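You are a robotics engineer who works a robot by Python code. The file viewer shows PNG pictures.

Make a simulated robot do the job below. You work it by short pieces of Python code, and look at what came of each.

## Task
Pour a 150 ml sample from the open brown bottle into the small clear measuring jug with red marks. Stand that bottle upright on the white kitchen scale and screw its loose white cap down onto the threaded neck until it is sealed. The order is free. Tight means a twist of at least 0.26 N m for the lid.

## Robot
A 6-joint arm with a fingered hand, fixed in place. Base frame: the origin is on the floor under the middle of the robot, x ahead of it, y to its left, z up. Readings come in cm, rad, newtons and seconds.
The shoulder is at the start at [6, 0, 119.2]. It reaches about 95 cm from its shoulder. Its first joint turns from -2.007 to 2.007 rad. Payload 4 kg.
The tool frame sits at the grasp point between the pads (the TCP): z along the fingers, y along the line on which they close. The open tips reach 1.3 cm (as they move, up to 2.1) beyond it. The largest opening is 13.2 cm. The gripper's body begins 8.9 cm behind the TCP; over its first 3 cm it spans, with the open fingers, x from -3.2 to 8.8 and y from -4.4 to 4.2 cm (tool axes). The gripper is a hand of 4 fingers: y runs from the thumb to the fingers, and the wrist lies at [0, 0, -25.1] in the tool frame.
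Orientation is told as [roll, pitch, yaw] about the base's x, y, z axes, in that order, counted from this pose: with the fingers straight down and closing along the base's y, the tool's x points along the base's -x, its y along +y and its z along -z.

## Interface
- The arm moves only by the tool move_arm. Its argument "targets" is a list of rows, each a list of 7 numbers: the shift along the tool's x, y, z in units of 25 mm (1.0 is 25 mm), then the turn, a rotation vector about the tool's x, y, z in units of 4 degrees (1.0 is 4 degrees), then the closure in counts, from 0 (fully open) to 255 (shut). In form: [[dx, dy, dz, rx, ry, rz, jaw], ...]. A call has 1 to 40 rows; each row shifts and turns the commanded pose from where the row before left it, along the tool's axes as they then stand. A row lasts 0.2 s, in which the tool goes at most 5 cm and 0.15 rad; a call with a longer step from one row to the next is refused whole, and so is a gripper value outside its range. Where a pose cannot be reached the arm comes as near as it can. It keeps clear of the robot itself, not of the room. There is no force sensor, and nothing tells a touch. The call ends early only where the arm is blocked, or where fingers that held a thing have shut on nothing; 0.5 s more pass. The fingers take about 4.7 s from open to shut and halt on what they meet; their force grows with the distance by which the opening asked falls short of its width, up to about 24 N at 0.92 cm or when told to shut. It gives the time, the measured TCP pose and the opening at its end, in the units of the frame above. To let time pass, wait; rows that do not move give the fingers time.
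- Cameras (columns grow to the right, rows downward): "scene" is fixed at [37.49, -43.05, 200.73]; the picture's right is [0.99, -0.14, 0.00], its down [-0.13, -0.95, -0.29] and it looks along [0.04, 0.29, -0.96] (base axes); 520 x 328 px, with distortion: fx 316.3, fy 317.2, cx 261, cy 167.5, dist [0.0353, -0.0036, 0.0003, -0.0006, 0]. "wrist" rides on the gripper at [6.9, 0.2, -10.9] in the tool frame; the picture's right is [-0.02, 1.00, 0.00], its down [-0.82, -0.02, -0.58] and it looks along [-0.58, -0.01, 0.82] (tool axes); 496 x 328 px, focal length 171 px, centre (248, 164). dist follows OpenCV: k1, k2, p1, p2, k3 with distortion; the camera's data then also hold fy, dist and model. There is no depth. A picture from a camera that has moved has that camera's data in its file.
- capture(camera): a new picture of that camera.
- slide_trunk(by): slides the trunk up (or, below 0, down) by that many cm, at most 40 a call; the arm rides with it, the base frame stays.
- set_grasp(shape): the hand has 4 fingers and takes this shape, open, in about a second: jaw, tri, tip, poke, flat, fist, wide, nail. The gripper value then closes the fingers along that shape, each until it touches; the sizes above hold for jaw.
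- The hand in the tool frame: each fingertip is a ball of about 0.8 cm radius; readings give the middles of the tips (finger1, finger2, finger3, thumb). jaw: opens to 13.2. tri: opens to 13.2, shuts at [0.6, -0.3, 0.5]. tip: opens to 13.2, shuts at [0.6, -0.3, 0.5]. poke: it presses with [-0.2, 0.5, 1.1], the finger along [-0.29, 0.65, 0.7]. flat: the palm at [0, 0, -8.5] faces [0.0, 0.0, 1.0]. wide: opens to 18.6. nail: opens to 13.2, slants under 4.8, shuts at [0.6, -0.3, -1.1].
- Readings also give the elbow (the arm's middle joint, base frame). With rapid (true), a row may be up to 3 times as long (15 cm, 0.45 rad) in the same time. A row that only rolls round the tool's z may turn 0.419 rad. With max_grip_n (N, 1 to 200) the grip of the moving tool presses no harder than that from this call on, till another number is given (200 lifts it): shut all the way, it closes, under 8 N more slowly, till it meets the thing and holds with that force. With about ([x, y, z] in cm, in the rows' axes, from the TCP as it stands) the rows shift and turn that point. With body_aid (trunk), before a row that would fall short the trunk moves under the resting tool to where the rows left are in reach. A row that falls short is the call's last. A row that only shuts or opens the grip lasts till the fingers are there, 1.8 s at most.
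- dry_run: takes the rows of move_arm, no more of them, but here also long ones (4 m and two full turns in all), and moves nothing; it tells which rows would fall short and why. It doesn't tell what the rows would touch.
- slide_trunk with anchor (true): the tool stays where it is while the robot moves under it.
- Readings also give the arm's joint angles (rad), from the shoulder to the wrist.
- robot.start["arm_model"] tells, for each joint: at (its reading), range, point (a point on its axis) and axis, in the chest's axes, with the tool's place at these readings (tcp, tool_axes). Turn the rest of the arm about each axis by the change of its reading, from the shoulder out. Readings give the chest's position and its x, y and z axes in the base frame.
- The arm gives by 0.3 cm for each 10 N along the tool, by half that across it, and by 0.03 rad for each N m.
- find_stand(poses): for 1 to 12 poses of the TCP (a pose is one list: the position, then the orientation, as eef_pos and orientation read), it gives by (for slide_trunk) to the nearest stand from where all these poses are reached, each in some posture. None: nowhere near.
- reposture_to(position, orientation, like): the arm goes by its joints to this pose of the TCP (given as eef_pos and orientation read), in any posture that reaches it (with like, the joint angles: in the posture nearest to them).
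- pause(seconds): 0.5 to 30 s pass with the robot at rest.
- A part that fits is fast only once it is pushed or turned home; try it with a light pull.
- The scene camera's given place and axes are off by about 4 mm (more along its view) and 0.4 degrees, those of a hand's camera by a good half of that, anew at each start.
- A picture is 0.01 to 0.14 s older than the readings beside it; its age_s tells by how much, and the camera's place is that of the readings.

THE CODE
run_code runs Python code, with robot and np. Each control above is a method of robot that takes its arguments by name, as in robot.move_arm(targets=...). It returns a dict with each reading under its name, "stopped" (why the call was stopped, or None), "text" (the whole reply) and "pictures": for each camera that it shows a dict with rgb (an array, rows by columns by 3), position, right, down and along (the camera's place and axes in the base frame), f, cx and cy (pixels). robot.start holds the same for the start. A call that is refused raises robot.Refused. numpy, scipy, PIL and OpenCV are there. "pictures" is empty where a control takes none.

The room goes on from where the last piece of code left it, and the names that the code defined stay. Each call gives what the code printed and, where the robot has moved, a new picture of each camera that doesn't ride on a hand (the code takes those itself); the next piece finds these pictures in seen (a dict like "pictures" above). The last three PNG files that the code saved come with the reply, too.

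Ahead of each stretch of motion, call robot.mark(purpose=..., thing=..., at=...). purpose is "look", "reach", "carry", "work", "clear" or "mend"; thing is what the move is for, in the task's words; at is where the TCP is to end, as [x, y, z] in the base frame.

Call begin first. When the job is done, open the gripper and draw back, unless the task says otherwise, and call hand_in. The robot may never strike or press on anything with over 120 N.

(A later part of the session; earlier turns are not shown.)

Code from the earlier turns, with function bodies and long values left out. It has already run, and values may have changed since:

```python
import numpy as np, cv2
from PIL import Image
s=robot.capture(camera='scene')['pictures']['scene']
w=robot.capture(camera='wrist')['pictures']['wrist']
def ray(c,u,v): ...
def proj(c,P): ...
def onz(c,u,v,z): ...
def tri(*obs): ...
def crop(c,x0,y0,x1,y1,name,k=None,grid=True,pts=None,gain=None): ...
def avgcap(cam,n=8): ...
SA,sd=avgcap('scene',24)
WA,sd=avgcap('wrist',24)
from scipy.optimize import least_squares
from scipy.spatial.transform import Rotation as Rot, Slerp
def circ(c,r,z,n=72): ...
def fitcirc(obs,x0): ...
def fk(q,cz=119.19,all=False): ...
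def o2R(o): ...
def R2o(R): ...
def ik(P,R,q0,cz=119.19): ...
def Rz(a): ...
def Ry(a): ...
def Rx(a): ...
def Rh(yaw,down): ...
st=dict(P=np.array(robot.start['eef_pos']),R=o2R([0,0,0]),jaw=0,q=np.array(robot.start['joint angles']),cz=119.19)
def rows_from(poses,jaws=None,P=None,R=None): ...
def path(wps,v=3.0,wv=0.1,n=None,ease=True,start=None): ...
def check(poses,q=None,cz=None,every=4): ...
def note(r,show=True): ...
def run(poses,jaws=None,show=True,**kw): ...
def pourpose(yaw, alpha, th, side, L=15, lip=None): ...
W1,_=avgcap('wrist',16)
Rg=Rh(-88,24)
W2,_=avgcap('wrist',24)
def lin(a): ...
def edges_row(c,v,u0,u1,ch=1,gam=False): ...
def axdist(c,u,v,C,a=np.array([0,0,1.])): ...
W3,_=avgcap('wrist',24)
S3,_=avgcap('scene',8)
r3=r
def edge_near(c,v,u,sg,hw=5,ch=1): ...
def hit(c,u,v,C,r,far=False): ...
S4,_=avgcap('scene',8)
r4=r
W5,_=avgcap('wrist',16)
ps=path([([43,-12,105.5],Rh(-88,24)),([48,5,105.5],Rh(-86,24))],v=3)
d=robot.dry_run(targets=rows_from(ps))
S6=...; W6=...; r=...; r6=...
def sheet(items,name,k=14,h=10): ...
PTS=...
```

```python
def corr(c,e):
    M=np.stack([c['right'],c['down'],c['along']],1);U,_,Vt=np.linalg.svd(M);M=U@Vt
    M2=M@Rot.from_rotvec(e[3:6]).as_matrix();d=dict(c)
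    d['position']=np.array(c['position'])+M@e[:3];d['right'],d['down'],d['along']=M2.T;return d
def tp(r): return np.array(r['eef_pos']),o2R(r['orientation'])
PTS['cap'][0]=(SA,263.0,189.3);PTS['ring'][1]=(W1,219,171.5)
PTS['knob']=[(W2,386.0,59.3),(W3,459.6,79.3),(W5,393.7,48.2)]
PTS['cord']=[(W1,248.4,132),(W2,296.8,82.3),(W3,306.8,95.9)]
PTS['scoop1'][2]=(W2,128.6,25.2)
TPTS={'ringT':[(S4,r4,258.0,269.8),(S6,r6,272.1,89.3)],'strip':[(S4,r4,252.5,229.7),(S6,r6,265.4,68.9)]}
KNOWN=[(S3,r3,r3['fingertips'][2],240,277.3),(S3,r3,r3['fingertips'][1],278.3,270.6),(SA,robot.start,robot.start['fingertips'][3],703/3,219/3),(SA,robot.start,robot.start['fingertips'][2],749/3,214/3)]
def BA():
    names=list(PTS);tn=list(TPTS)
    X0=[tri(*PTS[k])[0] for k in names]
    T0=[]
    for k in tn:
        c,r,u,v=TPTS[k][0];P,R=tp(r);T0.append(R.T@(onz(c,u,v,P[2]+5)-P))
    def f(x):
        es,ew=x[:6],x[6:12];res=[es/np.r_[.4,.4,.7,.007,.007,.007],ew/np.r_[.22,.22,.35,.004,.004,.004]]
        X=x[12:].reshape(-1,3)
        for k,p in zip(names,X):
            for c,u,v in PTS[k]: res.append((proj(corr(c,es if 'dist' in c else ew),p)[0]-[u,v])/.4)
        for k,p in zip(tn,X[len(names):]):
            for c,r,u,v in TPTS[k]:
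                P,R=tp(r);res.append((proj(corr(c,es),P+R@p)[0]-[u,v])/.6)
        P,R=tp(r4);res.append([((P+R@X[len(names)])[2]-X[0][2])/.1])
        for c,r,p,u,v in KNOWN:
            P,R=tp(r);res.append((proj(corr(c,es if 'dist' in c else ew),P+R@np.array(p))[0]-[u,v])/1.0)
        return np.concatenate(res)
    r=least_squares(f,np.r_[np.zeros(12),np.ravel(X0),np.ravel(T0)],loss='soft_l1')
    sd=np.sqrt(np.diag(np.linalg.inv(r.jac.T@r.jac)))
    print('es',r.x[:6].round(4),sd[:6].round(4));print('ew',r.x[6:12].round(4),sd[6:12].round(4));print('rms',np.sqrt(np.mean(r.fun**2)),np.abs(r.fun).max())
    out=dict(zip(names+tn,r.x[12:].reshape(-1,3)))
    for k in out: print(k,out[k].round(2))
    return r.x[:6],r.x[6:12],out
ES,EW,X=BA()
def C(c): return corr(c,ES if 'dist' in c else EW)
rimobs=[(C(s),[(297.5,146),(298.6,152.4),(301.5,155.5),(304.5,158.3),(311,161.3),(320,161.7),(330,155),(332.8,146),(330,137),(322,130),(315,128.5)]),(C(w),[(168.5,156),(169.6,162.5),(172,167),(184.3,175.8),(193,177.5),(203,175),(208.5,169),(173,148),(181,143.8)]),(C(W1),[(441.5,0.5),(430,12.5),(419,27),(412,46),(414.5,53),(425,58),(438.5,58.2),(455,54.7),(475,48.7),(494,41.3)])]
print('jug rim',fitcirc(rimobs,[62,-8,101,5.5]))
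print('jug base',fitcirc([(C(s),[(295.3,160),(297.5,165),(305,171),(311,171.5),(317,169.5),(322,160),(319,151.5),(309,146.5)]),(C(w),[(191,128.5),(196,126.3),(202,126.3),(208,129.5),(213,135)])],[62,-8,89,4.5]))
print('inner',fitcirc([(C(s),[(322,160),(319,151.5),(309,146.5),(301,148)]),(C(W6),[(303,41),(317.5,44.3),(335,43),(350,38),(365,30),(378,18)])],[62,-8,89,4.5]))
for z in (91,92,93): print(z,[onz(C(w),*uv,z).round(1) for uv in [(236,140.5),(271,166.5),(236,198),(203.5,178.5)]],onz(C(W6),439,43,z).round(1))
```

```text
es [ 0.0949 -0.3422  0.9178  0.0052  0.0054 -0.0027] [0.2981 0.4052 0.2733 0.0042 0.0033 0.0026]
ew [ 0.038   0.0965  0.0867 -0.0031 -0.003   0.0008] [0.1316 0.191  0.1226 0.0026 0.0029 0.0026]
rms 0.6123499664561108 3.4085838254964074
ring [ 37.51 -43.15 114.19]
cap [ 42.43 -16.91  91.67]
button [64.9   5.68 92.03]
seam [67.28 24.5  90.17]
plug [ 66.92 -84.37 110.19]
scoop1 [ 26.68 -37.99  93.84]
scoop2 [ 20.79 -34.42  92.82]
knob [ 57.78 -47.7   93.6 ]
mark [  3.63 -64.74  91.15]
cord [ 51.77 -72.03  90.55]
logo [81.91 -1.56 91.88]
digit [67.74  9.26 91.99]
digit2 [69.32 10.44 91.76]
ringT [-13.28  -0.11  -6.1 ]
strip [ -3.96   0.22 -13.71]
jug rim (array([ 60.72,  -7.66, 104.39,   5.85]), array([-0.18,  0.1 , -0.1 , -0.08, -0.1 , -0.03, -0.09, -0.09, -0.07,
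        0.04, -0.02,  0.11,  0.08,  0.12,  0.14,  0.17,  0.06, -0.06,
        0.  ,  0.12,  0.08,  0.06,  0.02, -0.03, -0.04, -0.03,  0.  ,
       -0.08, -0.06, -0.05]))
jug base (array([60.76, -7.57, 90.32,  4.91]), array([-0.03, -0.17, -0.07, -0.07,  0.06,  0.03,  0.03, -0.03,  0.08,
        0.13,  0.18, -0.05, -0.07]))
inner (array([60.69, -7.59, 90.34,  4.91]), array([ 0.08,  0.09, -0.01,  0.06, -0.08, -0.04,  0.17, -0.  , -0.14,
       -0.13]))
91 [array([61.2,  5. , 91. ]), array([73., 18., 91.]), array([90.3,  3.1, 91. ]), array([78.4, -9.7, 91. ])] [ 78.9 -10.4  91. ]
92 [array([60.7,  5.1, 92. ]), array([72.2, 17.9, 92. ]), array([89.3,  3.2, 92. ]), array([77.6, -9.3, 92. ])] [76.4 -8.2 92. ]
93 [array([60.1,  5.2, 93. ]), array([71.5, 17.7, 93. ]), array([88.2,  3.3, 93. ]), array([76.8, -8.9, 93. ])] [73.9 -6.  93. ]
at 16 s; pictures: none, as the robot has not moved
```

```python
J=np.array([60.72,-7.62]);ZT=90.05;ZS=91.85
P6,R6=tp(r6);c6=C(W6)
CT=dict(p=R6.T@(c6['position']-P6),M=R6.T@np.stack([c6['right'],c6['down'],c6['along']],1))
def wcam(P,R):
    M=R@CT['M'];return dict(position=np.array(P)+R@CT['p'],right=M[:,0],down=M[:,1],along=M[:,2],f=171.,cx=248.,cy=164.)
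for P,yaw in (([72,3.6,103.5],-80),([72,3.6,103.5],-86),([73,4,103.5],-80),([74,4,103.5],-80),([73,4,103.3],-74),([74,5,103.3],-80)):
    c=wcam(P,Rh(yaw,24));uv=proj(c,circ(J,4.9,90.2));uv2=proj(c,circ(J,4.9,92.3))
    q,e=ik(P,Rh(yaw,24),st['q'])
    print(P,yaw,uv.min(0).round(),uv.max(0).round(),uv2.min(0).round(),uv2.max(0).round(),q.round(2),round(e,3))
# retained volume vs tilt
pz=np.array([0,14.9,15.4,15.9,22.2,22.8,23.2,25.5]);pr=np.array([3.65,3.65,3.58,3.45,1.53,1.38,1.34,1.34])
def Vret(th,t,head=0,bt=None):
    bt=t if bt is None else bt
    z=np.linspace(bt,25.5,1500);r=np.interp(z,pz,pr)-t;T=np.radians(th)
    x=np.clip(((25.5-z)*np.cos(T)+head)/np.sin(T)-r[-1],-r,r)
    A=r*r*np.arccos(-x/r)+x*np.sqrt(r*r-x*x);return np.trapezoid(A,z)
from scipy.optimize import brentq
for t in (0.06,0.15,0.25,0.35):
    V0=np.pi*(3.65-t)**2*(13.8-t)
    print(t,round(V0),[round(brentq(lambda th:Vret(th,t)-(V0-dv),30,120),1) for dv in (0,25,50,75,100,125,150,175)],round(150/np.pi/(3.65-t)**2,2))
```

```text
[72, 3.6, 103.5] -80 [71. -4.] [178.  49.] [76. 24.] [180.  65.] [-0.4   1.35  0.    0.69 -1.1   1.57  0.52] 0.0
[72, 3.6, 103.5] -86 [94.  6.] [190.  53.] [98. 32.] [192.  68.] [-0.39  1.55  0.    0.22 -1.09  1.76  0.32] 0.014
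[73, 4, 103.5] -80 [62. -2.] [171.  50.] [67. 26.] [173.  66.] [-0.4   1.42  0.    0.52 -1.1   1.61  0.43] 0.0
[74, 4, 103.5] -80 [50. -3.] [162.  49.] [55. 25.] [164.  66.] [-0.39  1.55  0.    0.22 -1.11  1.68  0.28] 0.004
[73, 4, 103.3] -74 [ 33. -13.] [157.  46.] [40. 18.] [160.  64.] [-0.41  1.3   0.    0.83 -1.15  1.46  0.56] 0.0
[74, 5, 103.3] -80 [60.  8.] [165.  54.] [65. 34.] [167.  69.] [-0.41  1.56  0.    0.22 -1.11  1.68  0.28] 0.017
0.06 556 [80.4, 81.2, 81.9, 82.6, 83.3, 83.9, 84.6, 85.2] 3.7
0.15 525 [80.9, 81.6, 82.4, 83.1, 83.8, 84.4, 85.1, 85.8] 3.9
0.25 492 [81.3, 82.1, 82.9, 83.6, 84.3, 85.0, 85.8, 86.5] 4.13
0.35 460 [81.8, 82.6, 83.4, 84.2, 84.9, 85.7, 86.4, 87.1] 4.38
at 16 s; pictures: none, as the robot has not moved
```

```python
PV=np.array([71.8,3.6,104.0]);RV=Rh(-82,24)
robot.mark(purpose='carry',thing='open brown bottle',at=PV.tolist())
ps=path([([59,7.0,105.2],Rh(-84,24)),(PV,RV)],v=2.5)
check(ps,every=4)
d=robot.dry_run(targets=rows_from(ps));print(d['text'])
if 'every row is in reach' in d['text']:
    r=run(ps)
    W7,_=avgcap('wrist',32);r7=r;S7,_=avgcap('scene',16)
    crop(W7,0,0,496,328,'w.png',k=3,gain=(0,200))
    crop(W7,60,0,200,140,'w2.png',gain=(40,200))
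    crop(S7,280,60,380,185,'s.png')
```

```text
0 [ 48.8   5.3 105.5] [-0.6   0.9   0.    1.77 -0.92  1.42  1.16] 0.0
4 [ 57.6   7.  105.3] [-0.54  1.03  0.    1.41 -0.97  1.51  0.95] 0.0
8 [ 67.1   5.6 104.6] [-0.45  1.23  0.    0.95 -1.05  1.58  0.68] 0.0
11 [ 71.8   3.6 104. ] [-0.4   1.38  0.    0.61 -1.08  1.62  0.49] 0.0
max dq 0.146
every row is in reach
fingertips at the last pose, as now bent (base frame): [[75.6, 4.4, 102.1], [75.8, 2.9, 105.4], [67.9, 1.8, 105.4], [67.5, 3.3, 102.1]]
t 19.3 stopped None pos [71.82, 3.72, 103.84] err [ 0.02  0.12 -0.16] rot err [-0.0011  0.0003 -0.0027] w 6.49 q [-0.398, 1.384, 0.0, 0.599, -1.084, 1.625, 0.482] cz 119.19
at 19 s; pictures: scene, w.png, w2.png, s.png
```

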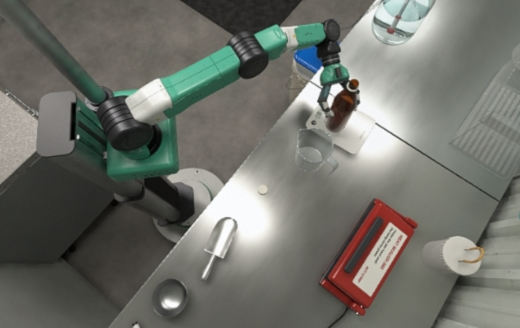

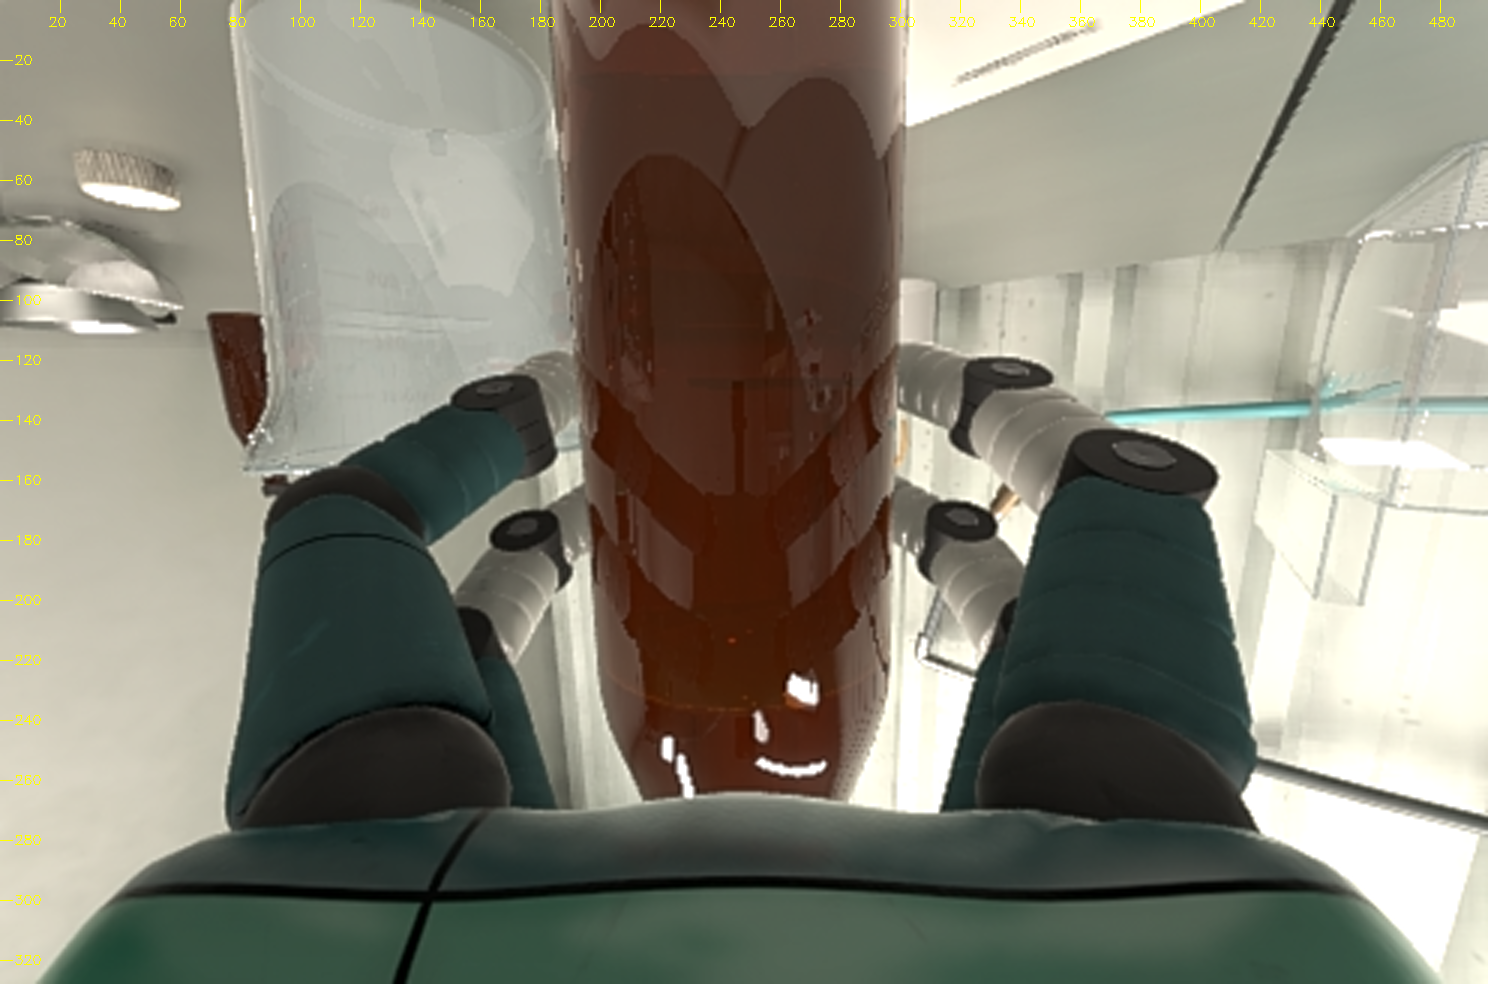

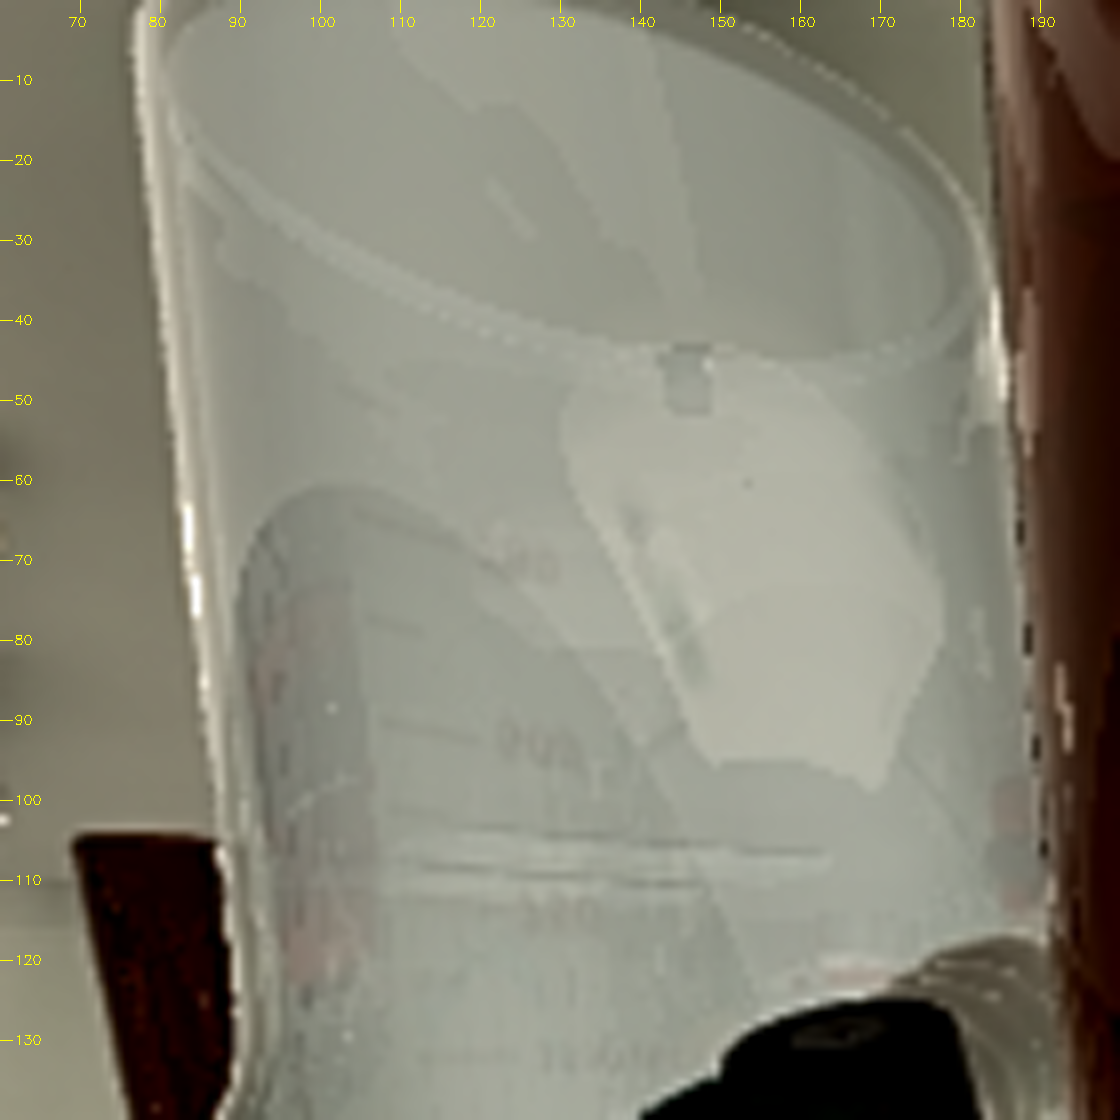

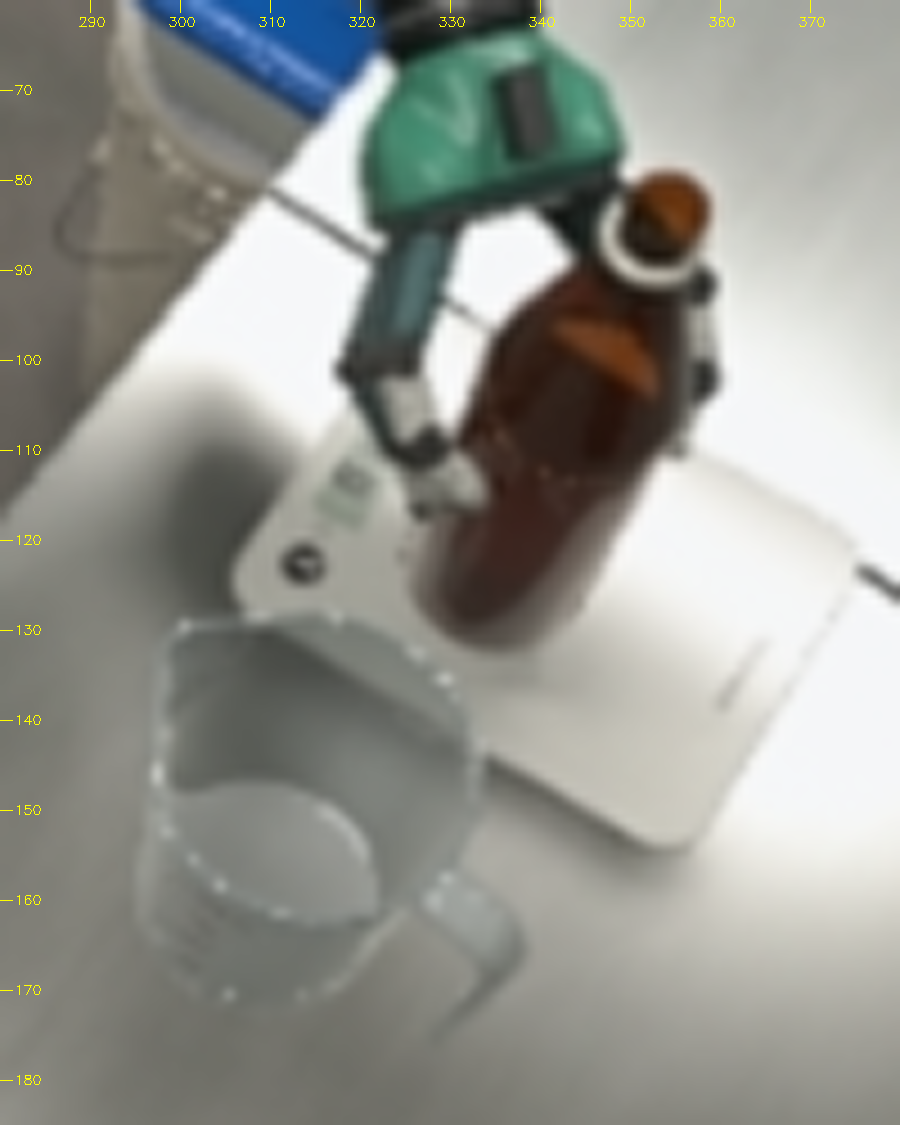

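```python
W7b,_=avgcap('wrist',64);W7['rgb']=(W7['rgb']+2*W7b['rgb'])/3
c7=C(W7)
from scipy.ndimage import map_coordinates, gaussian_filter
def rj(z): return 4.9+(z-90.3)*(5.93-4.9)/14.1
for uv in [(106,49.8),(110,65.8),(109,78.2),(114,91.4),(113,104),(117,118),(118,132.5)]:
    z=95
    for i in range(4): p=hit(c7,*uv,J,rj(z),True);z=p[2]
    print(uv,p.round(2),np.degrees(np.arctan2(*(p[:2]-J)[::-1])).round())
inner=[(81,8),(86,17.5),(100,28.8),(120,38.8),(140,43.5),(160,44.7),(174,42),(179,35),(175,24),(165,14),(150,5.5),(137,0.5),(87,0.5)]
outer=[(83,21),(95,30),(108,36.8),(120,41.5),(133,44.8),(160,47.6),(175,45.5)]
near=[(150,1.5),(160,7),(170,14.5),(178,22.5)]
for L in (inner,):
    for z in (90.05,90.2,90.4):
        p=np.array([onz(c7,u,v,z) for u,v in L]);rr=least_squares(lambda x:np.linalg.norm(p[:,:2]-x[:2],axis=1)-x[2],[60,-7,4.7]);print(z,rr.x.round(2),np.abs(rr.fun).max().round(2))
for v in (10,20,30,45,60,80,95):
    u=edge_near(c7,v,76+(v-10)*.11,1,3);print(v,round(u,1),np.round(axdist(c7,u,v+.5,J),2))
for v in (20,30,45,60,80):
    u=edge_near(c6,v,383-(v-15)*.04,-1,3);print(v,round(u,1),np.round(axdist(c6,u,v+.5,J),2))
def unwrap(c,a0,a1,z0,z1,dr=0,na=240,dz=0.02):
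    A,Z=np.meshgrid(np.radians(np.linspace(a0,a1,na)),np.arange(z1,z0,-dz));R_=rj(Z)+dr
    uv=proj(c,np.stack([J[0]+R_*np.cos(A),J[1]+R_*np.sin(A),Z],-1).reshape(-1,3))
    return np.stack([map_coordinates(c['rgb'][...,k].astype(float),[uv[:,1]-.5,uv[:,0]-.5],order=3,mode='nearest').reshape(A.shape) for k in range(3)],-1)
U=unwrap(c7,-170,-90,89.5,104.5,na=420,dz=0.015)
hp=U-gaussian_filter(U,(25,25,0));im=np.clip(128+hp*12,0,255).astype(np.uint8)
for z in range(90,105): y=int((104.5-z)/.015);cv2.line(im,(0,y),(15,y),(255,255,0));cv2.putText(im,str(z),(17,y+4),0,.45,(255,255,0))
Image.fromarray(im).save('u.png')
crop(W7,15,40,75,80,'cap.png')
```

```text
(106, 49.8) [55.95 -9.19 91.99] -162.0
(110, 65.8) [55.93 -9.5  93.69] -159.0
(109, 78.2) [55.71 -9.23 95.23] -162.0
(114, 91.4) [55.78 -9.71 96.71] -157.0
(113, 104) [55.55 -9.44 98.33] -161.0
(117, 118) [ 55.54  -9.8  100.09] -157.0
(118, 132.5) [ 55.38  -9.76 102.03] -158.0
90.05 [60.53 -7.58  4.59] 0.12
90.2 [60.65 -7.28  4.53] 0.12
90.4 [60.81 -6.88  4.46] 0.12
10 76.9 [ 5.15 90.36]
20 77.9 [ 5.22 91.23]
30 78.9 [ 5.28 92.11]
45 80.7 [ 5.37 93.46]
60 82.1 [ 5.48 94.85]
80 84.6 [ 5.6  96.74]
95 86.4 [ 5.68 98.2 ]
20 383.0 [-5.14 91.34]
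30 382.3 [-5.18 92.4 ]
45 382.0 [-5.33 94.04]
60 379.0 [-5.2  95.64]
80 380.2 [-5.56 97.98]
at 19 s; pictures: u.png, cap.png
```

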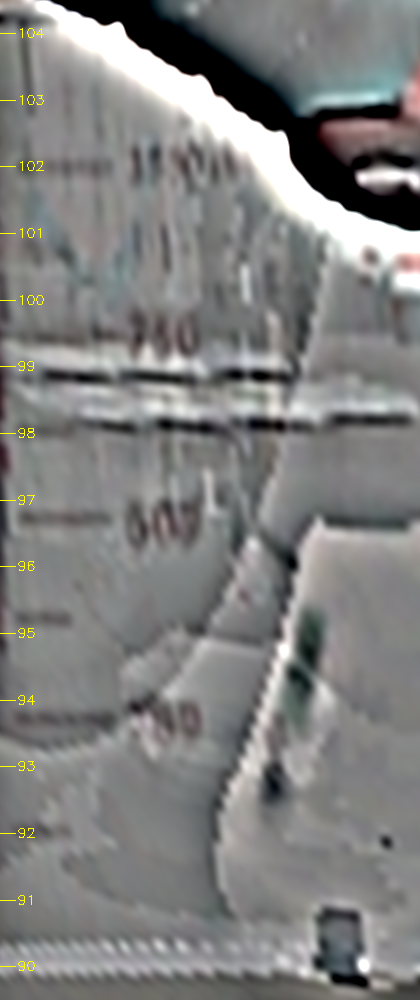

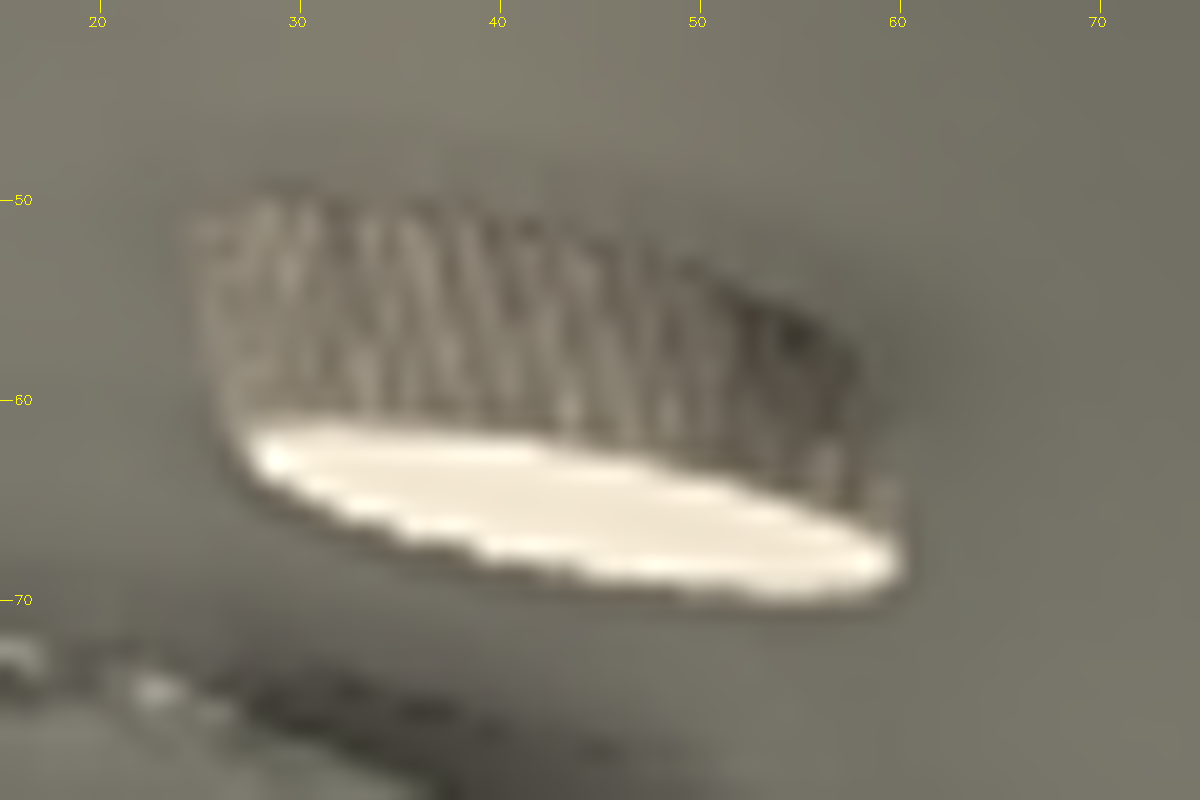

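```python
P4,R4=tp(r4);aT=Rg.T@np.array([0,0,1.]);MT=X['ringT']+1.4*aT
YP=-68.;eP=Rz(YP)@np.array([0,-1.,0])
def Rp(th,yaw=YP): return Rz(yaw)@Rx(th)@Rz(-yaw)@Rh(yaw,24)
def pp(th):
    R=Rp(th);z=np.interp(th,[55,62,70,80,90],[112,110.6,109.2,107.9,107.3]);d=np.interp(th,[55,70],[3.0,1.9])
    return np.r_[J,z]-d*eP-R@MT,R
def clearance(P,R):
    a=R@aT;M=P+R@MT;rim=circ(J,5.9,104.4,120);h=25.5+(rim-M)@a;rad=np.linalg.norm(np.cross(rim-M,a),axis=1)
    hh=np.linspace(0,25.5,60);rr=np.interp(hh,pz,pr)
    dd=np.sqrt((h[:,None]-hh)**2+np.clip(rad[:,None]-rr,0,None)**2).min()
    low=(M-25.5*a)[2]-3.65*np.sqrt(max(0,1-a[2]**2))
    return round(dd,2),round(low-ZS,2)
def tiltpath(n=16,th1=64):
    P1=pp(th1)[0];out=[];k=np.arange(n);sp=np.minimum(1,np.minimum((k+1)/3,(n-k)/5));f=np.cumsum(sp)/sp.sum()
    for t in f: out.append((PV+(P1-PV)*t+[0,0,0.8*np.sin(np.pi*t)],Rp(th1*t,-82+(YP+82)*min(1,t*1.3))))
    return out
ps=tiltpath()
print([clearance(*p) for p in ps]);q=check(ps)
ps2=[pp(t) for t in range(64,92,3)];print([clearance(*p) for p in ps2]);check(ps2,q,every=3)
d=robot.dry_run(targets=rows_from(ps+ps2));print(d['text'])
if 'every row is in reach' in d['text'] and min(min(clearance(*p)) for p in ps+ps2)>0.8:
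    robot.mark(purpose='work',thing='pour 150 ml from the brown bottle into the measuring jug',at=pp(85)[0].tolist())
    r=run(ps);TH=64
    W8,_=avgcap('wrist',16);r8=r;S8,_=avgcap('scene',16)
    print(r['fingertips'])
    crop(W8,0,0,496,328,'w.png',k=3,gain=(0,150))
    P,R=tp(r)
    crop(S8,280,80,400,185,'s.png',pts=proj(C(S8),[P+R@MT,P+R@X['ringT']]))
```

```text
[(np.float64(6.21), np.float64(2.6)), (np.float64(6.15), np.float64(2.51)), (np.float64(6.05), np.float64(2.42)), (np.float64(5.92), np.float64(2.39)), (np.float64(5.73), np.float64(2.4)), (np.float64(5.47), np.float64(2.45)), (np.float64(5.14), np.float64(2.52)), (np.float64(4.71), np.float64(2.63)), (np.float64(4.27), np.float64(2.76)), (np.float64(3.84), np.float64(2.93)), (np.float64(3.36), np.float64(3.12)), (np.float64(2.79), np.float64(3.35)), (np.float64(2.27), np.float64(3.56)), (np.float64(1.83), np.float64(3.74)), (np.float64(1.53), np.float64(3.87)), (np.float64(1.36), np.float64(3.94))]
0 [ 71.9   3.5 104. ] [-0.4   1.35  0.    0.67 -1.09  1.59  0.54] 0.0
4 [ 73.2   2.  104.5] [-0.38  1.19  0.    1.08 -1.26  1.32  1.03] 0.0
8 [ 74.6   0.5 104.3] [-0.35  1.11  0.    1.35 -1.56  1.16  1.57] 0.0
12 [ 75.9  -1.  103.6] [-0.31  1.13  0.    1.45 -1.83  1.16  2.07] 0.0
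15 [ 76.3  -1.5 103.3] [-0.3   1.15  0.    1.45 -1.89  1.18  2.21] 0.0
max dq 0.143
[(np.float64(1.36), np.float64(3.94)), (np.float64(1.17), np.float64(4.55)), (np.float64(0.93), np.float64(5.2)), (np.float64(0.95), np.float64(6.01)), (np.float64(0.89), np.float64(6.86)), (np.float64(0.84), np.float64(7.73)), (np.float64(0.88), np.float64(8.77)), (np.float64(1.0), np.float64(9.89)), (np.float64(1.06), np.float64(11.03)), (np.float64(1.19), np.float64(12.25))]
0 [ 76.3  -1.5 103.3] [-0.3   1.15  0.    1.45 -1.89  1.18  2.21] 0.0
3 [ 76.8  -1.3 104.2] [-0.3   1.16  0.    1.45 -1.94  1.23  2.38] 0.0
6 [ 77.3  -1.1 105.7] [-0.3   1.17  0.    1.44 -1.98  1.28  2.53] 0.0
9 [ 77.4  -1.1 107.7] [-0.3   1.16  0.    1.45 -2.02  1.33  2.68] 0.0
max dq 0.061
every row is in reach
fingertips at the last pose, as now bent (base frame): [[79.0, -0.2, 111.6], [76.5, -2.8, 111.5], [76.6, -2.7, 103.6], [79.2, 0.0, 103.4]]
t 23.0 stopped None pos [76.41, -1.55, 103.24] err [ 0.07 -0.06 -0.1 ] rot err [0.0024 0.0027 0.0031] w 6.55 q [-0.297, 1.15, 0.0, 1.456, -1.888, 1.178, 2.204] cz 119.19
[[1.79, 3.77, 0.52], [-1.77, 3.65, 0.55], [-1.79, -4.11, 0.55], [1.94, -4.29, 0.48]]
at 23 s; pictures: scene, w.png, s.png
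```

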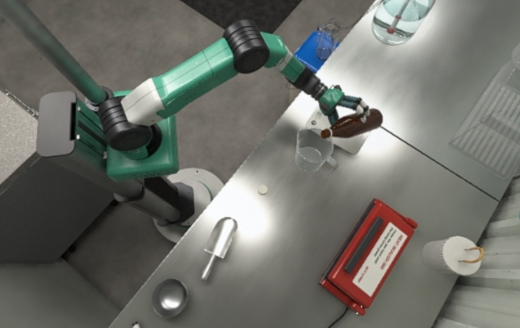

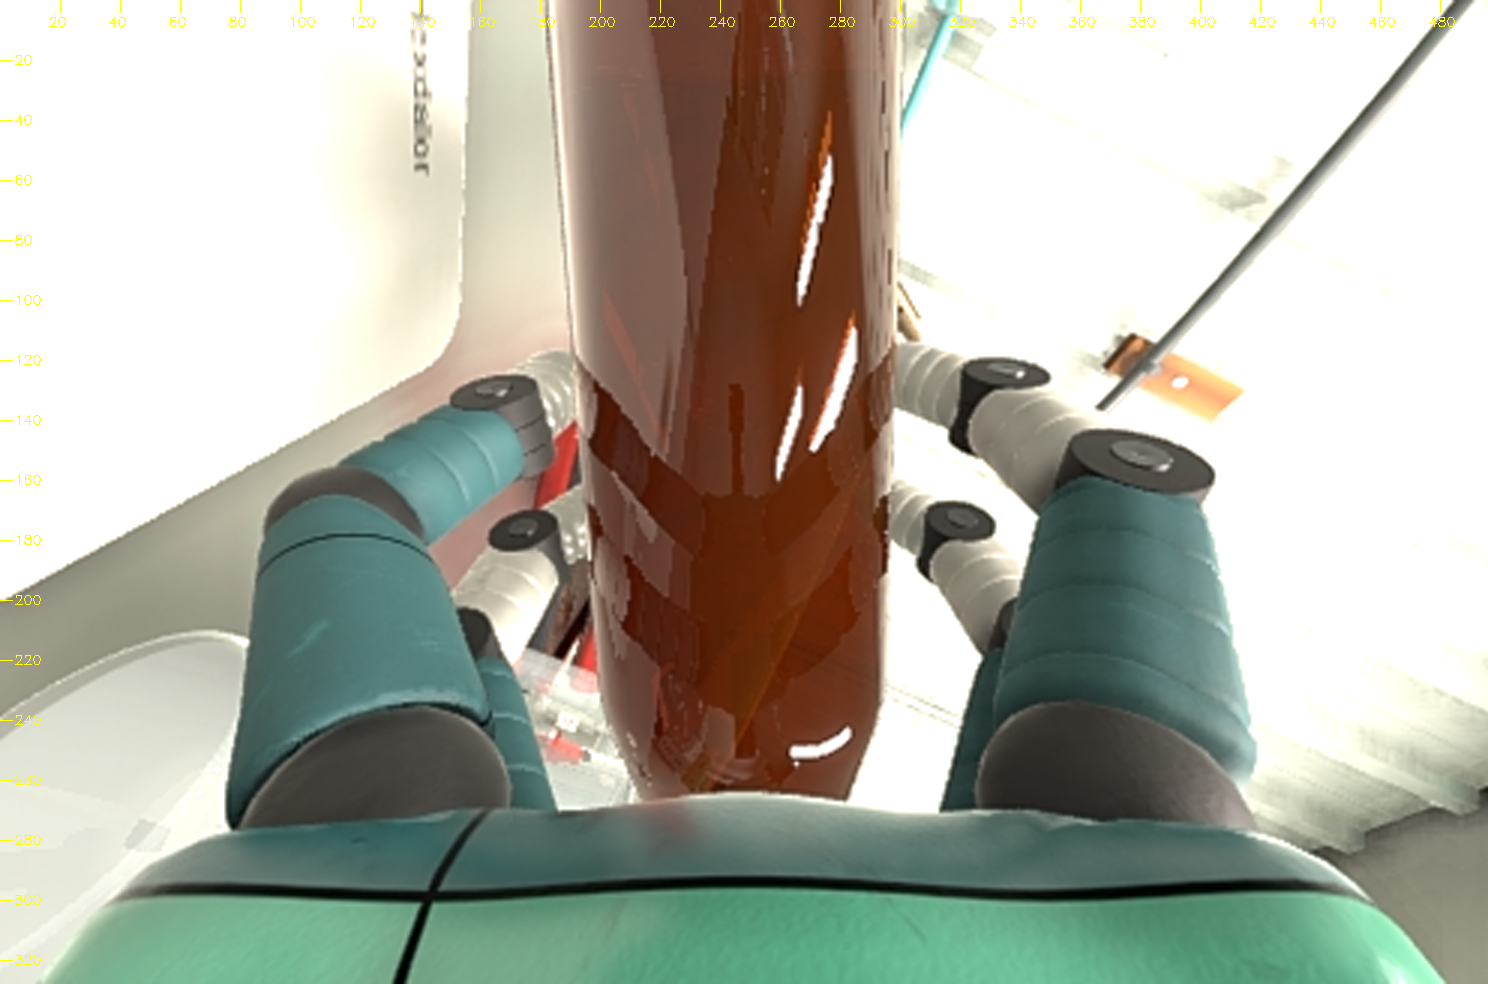

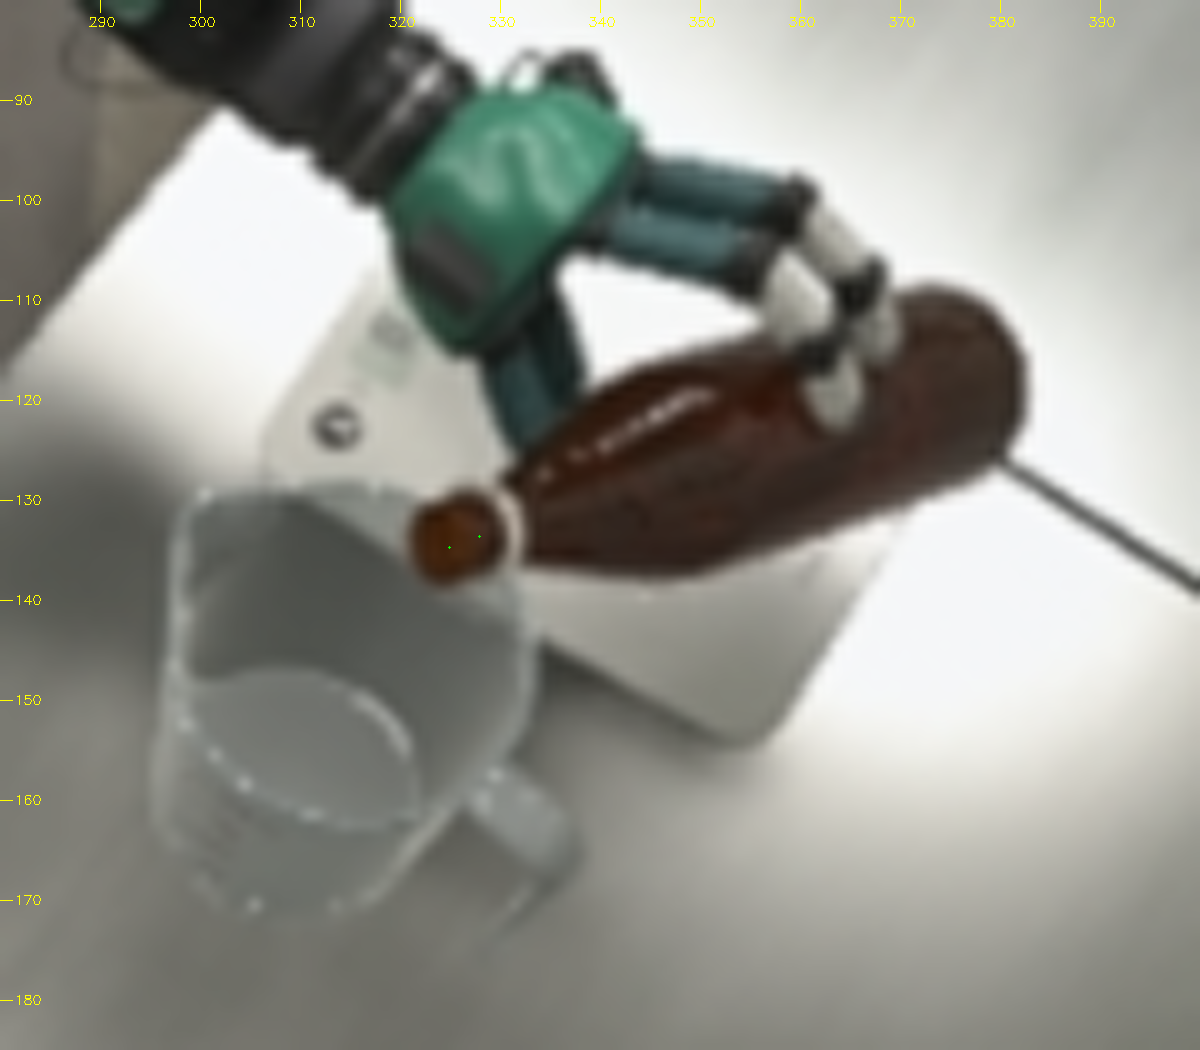

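```python
def tilt_to(th,step=2.0):
    global TH
    n=max(1,int(np.ceil(abs(th-TH)/step)));ps=[pp(t) for t in np.linspace(TH,th,n+1)[1:]]
    r=run(ps);TH=th
    print('meas tilt',np.degrees(np.arccos((st['mR']@aT)[2])).round(2));return r
PO={}
def look(key,n=12,lv=(90.3,92.38)):
    Wx,_=avgcap('wrist',n);Sx,_=avgcap('scene',max(1,n//3));PO[key]=(Wx,Sx,st['r'])
    pts=np.vstack([proj(C(Wx),circ(J,rj(z)-.05,z,60)) for z in lv])
    crop(Wx,0,150,310,328,'w.png',k=5,pts=pts,gain=(0,200))
    crop(Sx,285,115,355,180,'s.png',gain=(20,200))
r=tilt_to(72);look(72)
for th in (78,82,86):
    c=wcam(*pp(th));print(th,[tuple(x) for x in proj(c,circ(J,5,92.38,12)).round().astype(int).tolist()])
```

```text
t 24.3 stopped None pos [76.76, -1.41, 104.13] err [ 0.07 -0.06  0.03] rot err [-0.0024  0.0015 -0.    ] w 6.55 q [-0.298, 1.159, 0.0, 1.456, -1.937, 1.223, 2.358] cz 119.19
meas tilt 71.87
78 [(99, 256), (72, 275), (38, 315), (11, 366), (7, 401), (29, 402), (61, 377), (88, 344), (107, 312), (118, 285), (121, 265), (115, 254)]
82 [(101, 265), (75, 286), (43, 327), (19, 379), (18, 413), (41, 413), (71, 387), (97, 353), (114, 320), (123, 293), (125, 273), (118, 263)]
86 [(103, 274), (77, 296), (47, 339), (25, 391), (27, 425), (51, 423), (80, 397), (104, 361), (120, 328), (128, 301), (128, 281), (120, 271)]
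at 24 s; pictures: scene, w.png, s.png
```

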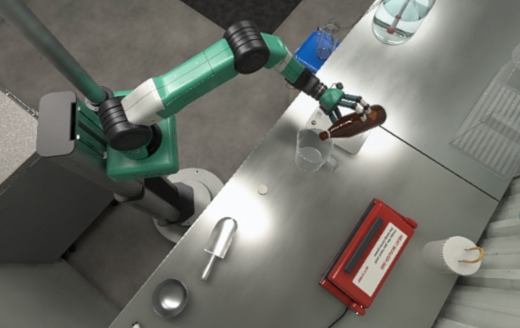

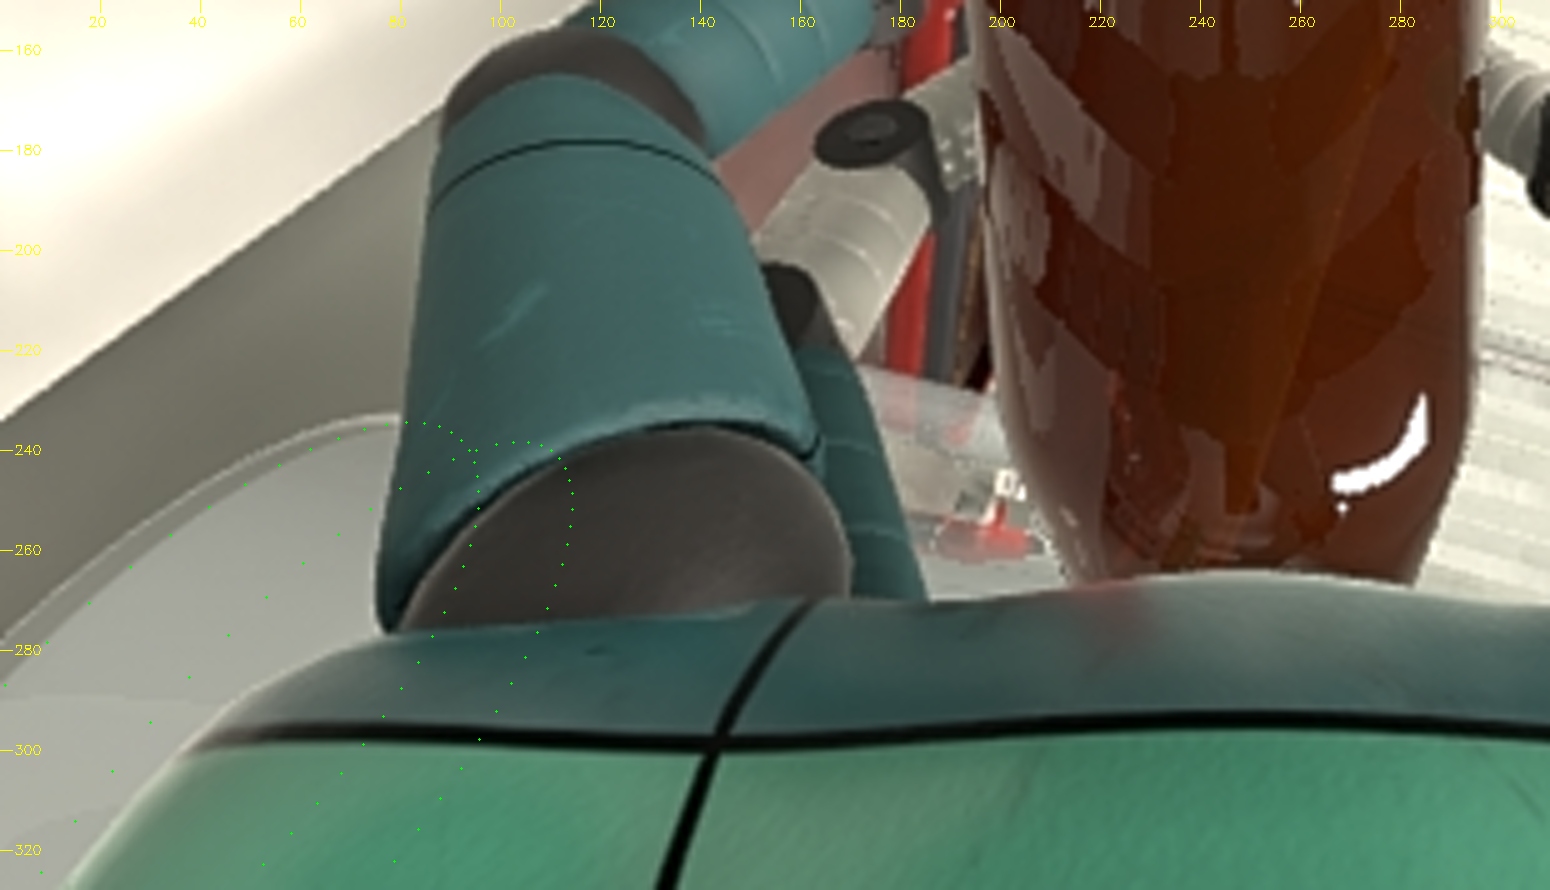

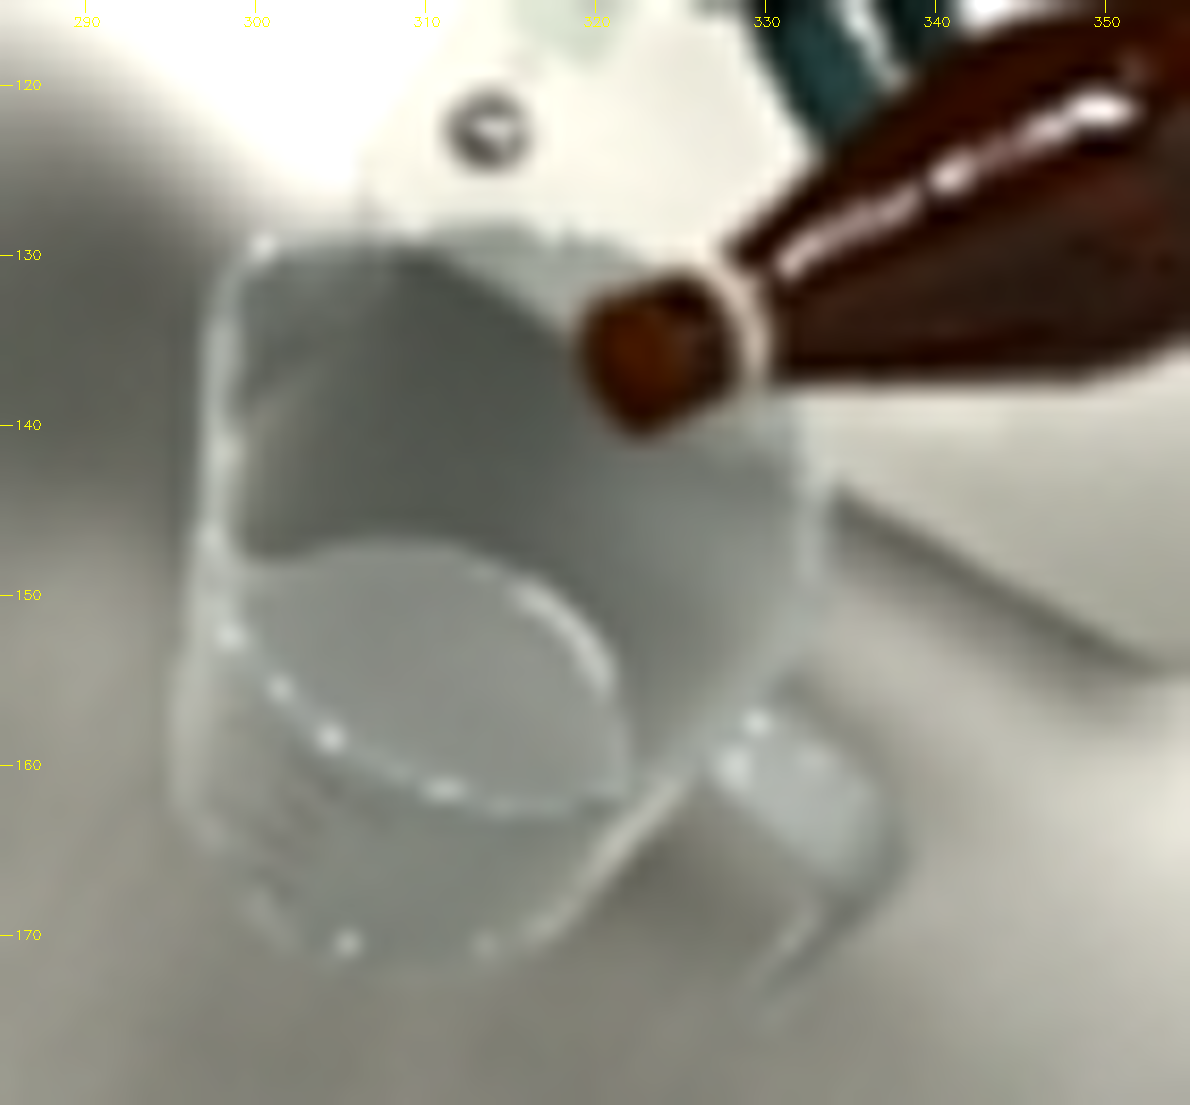

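```python
hP=Rz(YP)@np.array([1.,0,0])
def vis(uv):
    return (uv[:,0]>0)&(uv[:,0]<np.interp(uv[:,1],[180,270],[86,74]))&(uv[:,1]<np.interp(uv[:,0],[0,14,38,60,75],[327,326,298,282,277])-1)
for th in (85,):
  for z in (107.6,109,110,111):
    for dd,lat in ((1.9,0),(1,0),(1,1.5),(0.3,0),(0.3,1.5)):
        R=Rp(th);P=np.r_[J,z]-dd*eP-lat*hP-R@MT;c=wcam(P,R)
        uv=proj(c,circ(J,5,92.38,360));m=vis(uv)
        print(z,dd,lat,m.sum(),uv[m].min(0).round() if m.any() else '',uv[m].max(0).round() if m.any() else '')
```

```text
107.6 1.9 0 0  
107.6 1 0 0  
107.6 1 1.5 0  
107.6 0.3 0 0  
107.6 0.3 1.5 0  
109 1.9 0 0  
109 1 0 12 [ 63. 271.] [ 74. 280.]
109 1 1.5 7 [ 68. 272.] [ 73. 278.]
109 0.3 0 42 [ 29. 263.] [ 75. 307.]
109 0.3 1.5 20 [ 56. 264.] [ 74. 284.]
110 1.9 0 12 [ 63. 273.] [ 73. 280.]
110 1 0 58 [ 10. 264.] [ 75. 324.]
110 1 1.5 33 [ 44. 261.] [ 75. 292.]
110 0.3 0 65 [  2. 257.] [ 75. 324.]
110 0.3 1.5 55 [ 24. 254.] [ 76. 313.]
111 1.9 0 62 [  5. 268.] [ 74. 325.]
111 1 0 67 [  0. 260.] [ 75. 318.]
111 1 1.5 68 [ 10. 254.] [ 75. 324.]
111 0.3 0 67 [  1. 254.] [ 75. 307.]
111 0.3 1.5 77 [  4. 247.] [ 77. 326.]
at 24 s; pictures: none, as the robot has not moved
```

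```python
def pp(th):
    R=Rp(th);z=np.interp(th,[55,62,70,72,79],[112,110.6,109.2,108.94,110.3]);d=np.interp(th,[55,70,72,79],[3.0,1.9,1.9,1.2])
    return np.r_[J,z]-d*eP-R@MT,R
r=tilt_to(79,1.75);look(79,6)
```

```text
t 25.7 stopped None pos [76.55, -1.54, 107.25] err [ 0.06 -0.11 -0.11] rot err [-0.0026 -0.0031 -0.0015] w 6.52 q [-0.297, 1.108, 0.0, 1.503, -1.977, 1.26, 2.482] cz 119.19
meas tilt 79.11
at 26 s; pictures: scene, w.png, s.png
```

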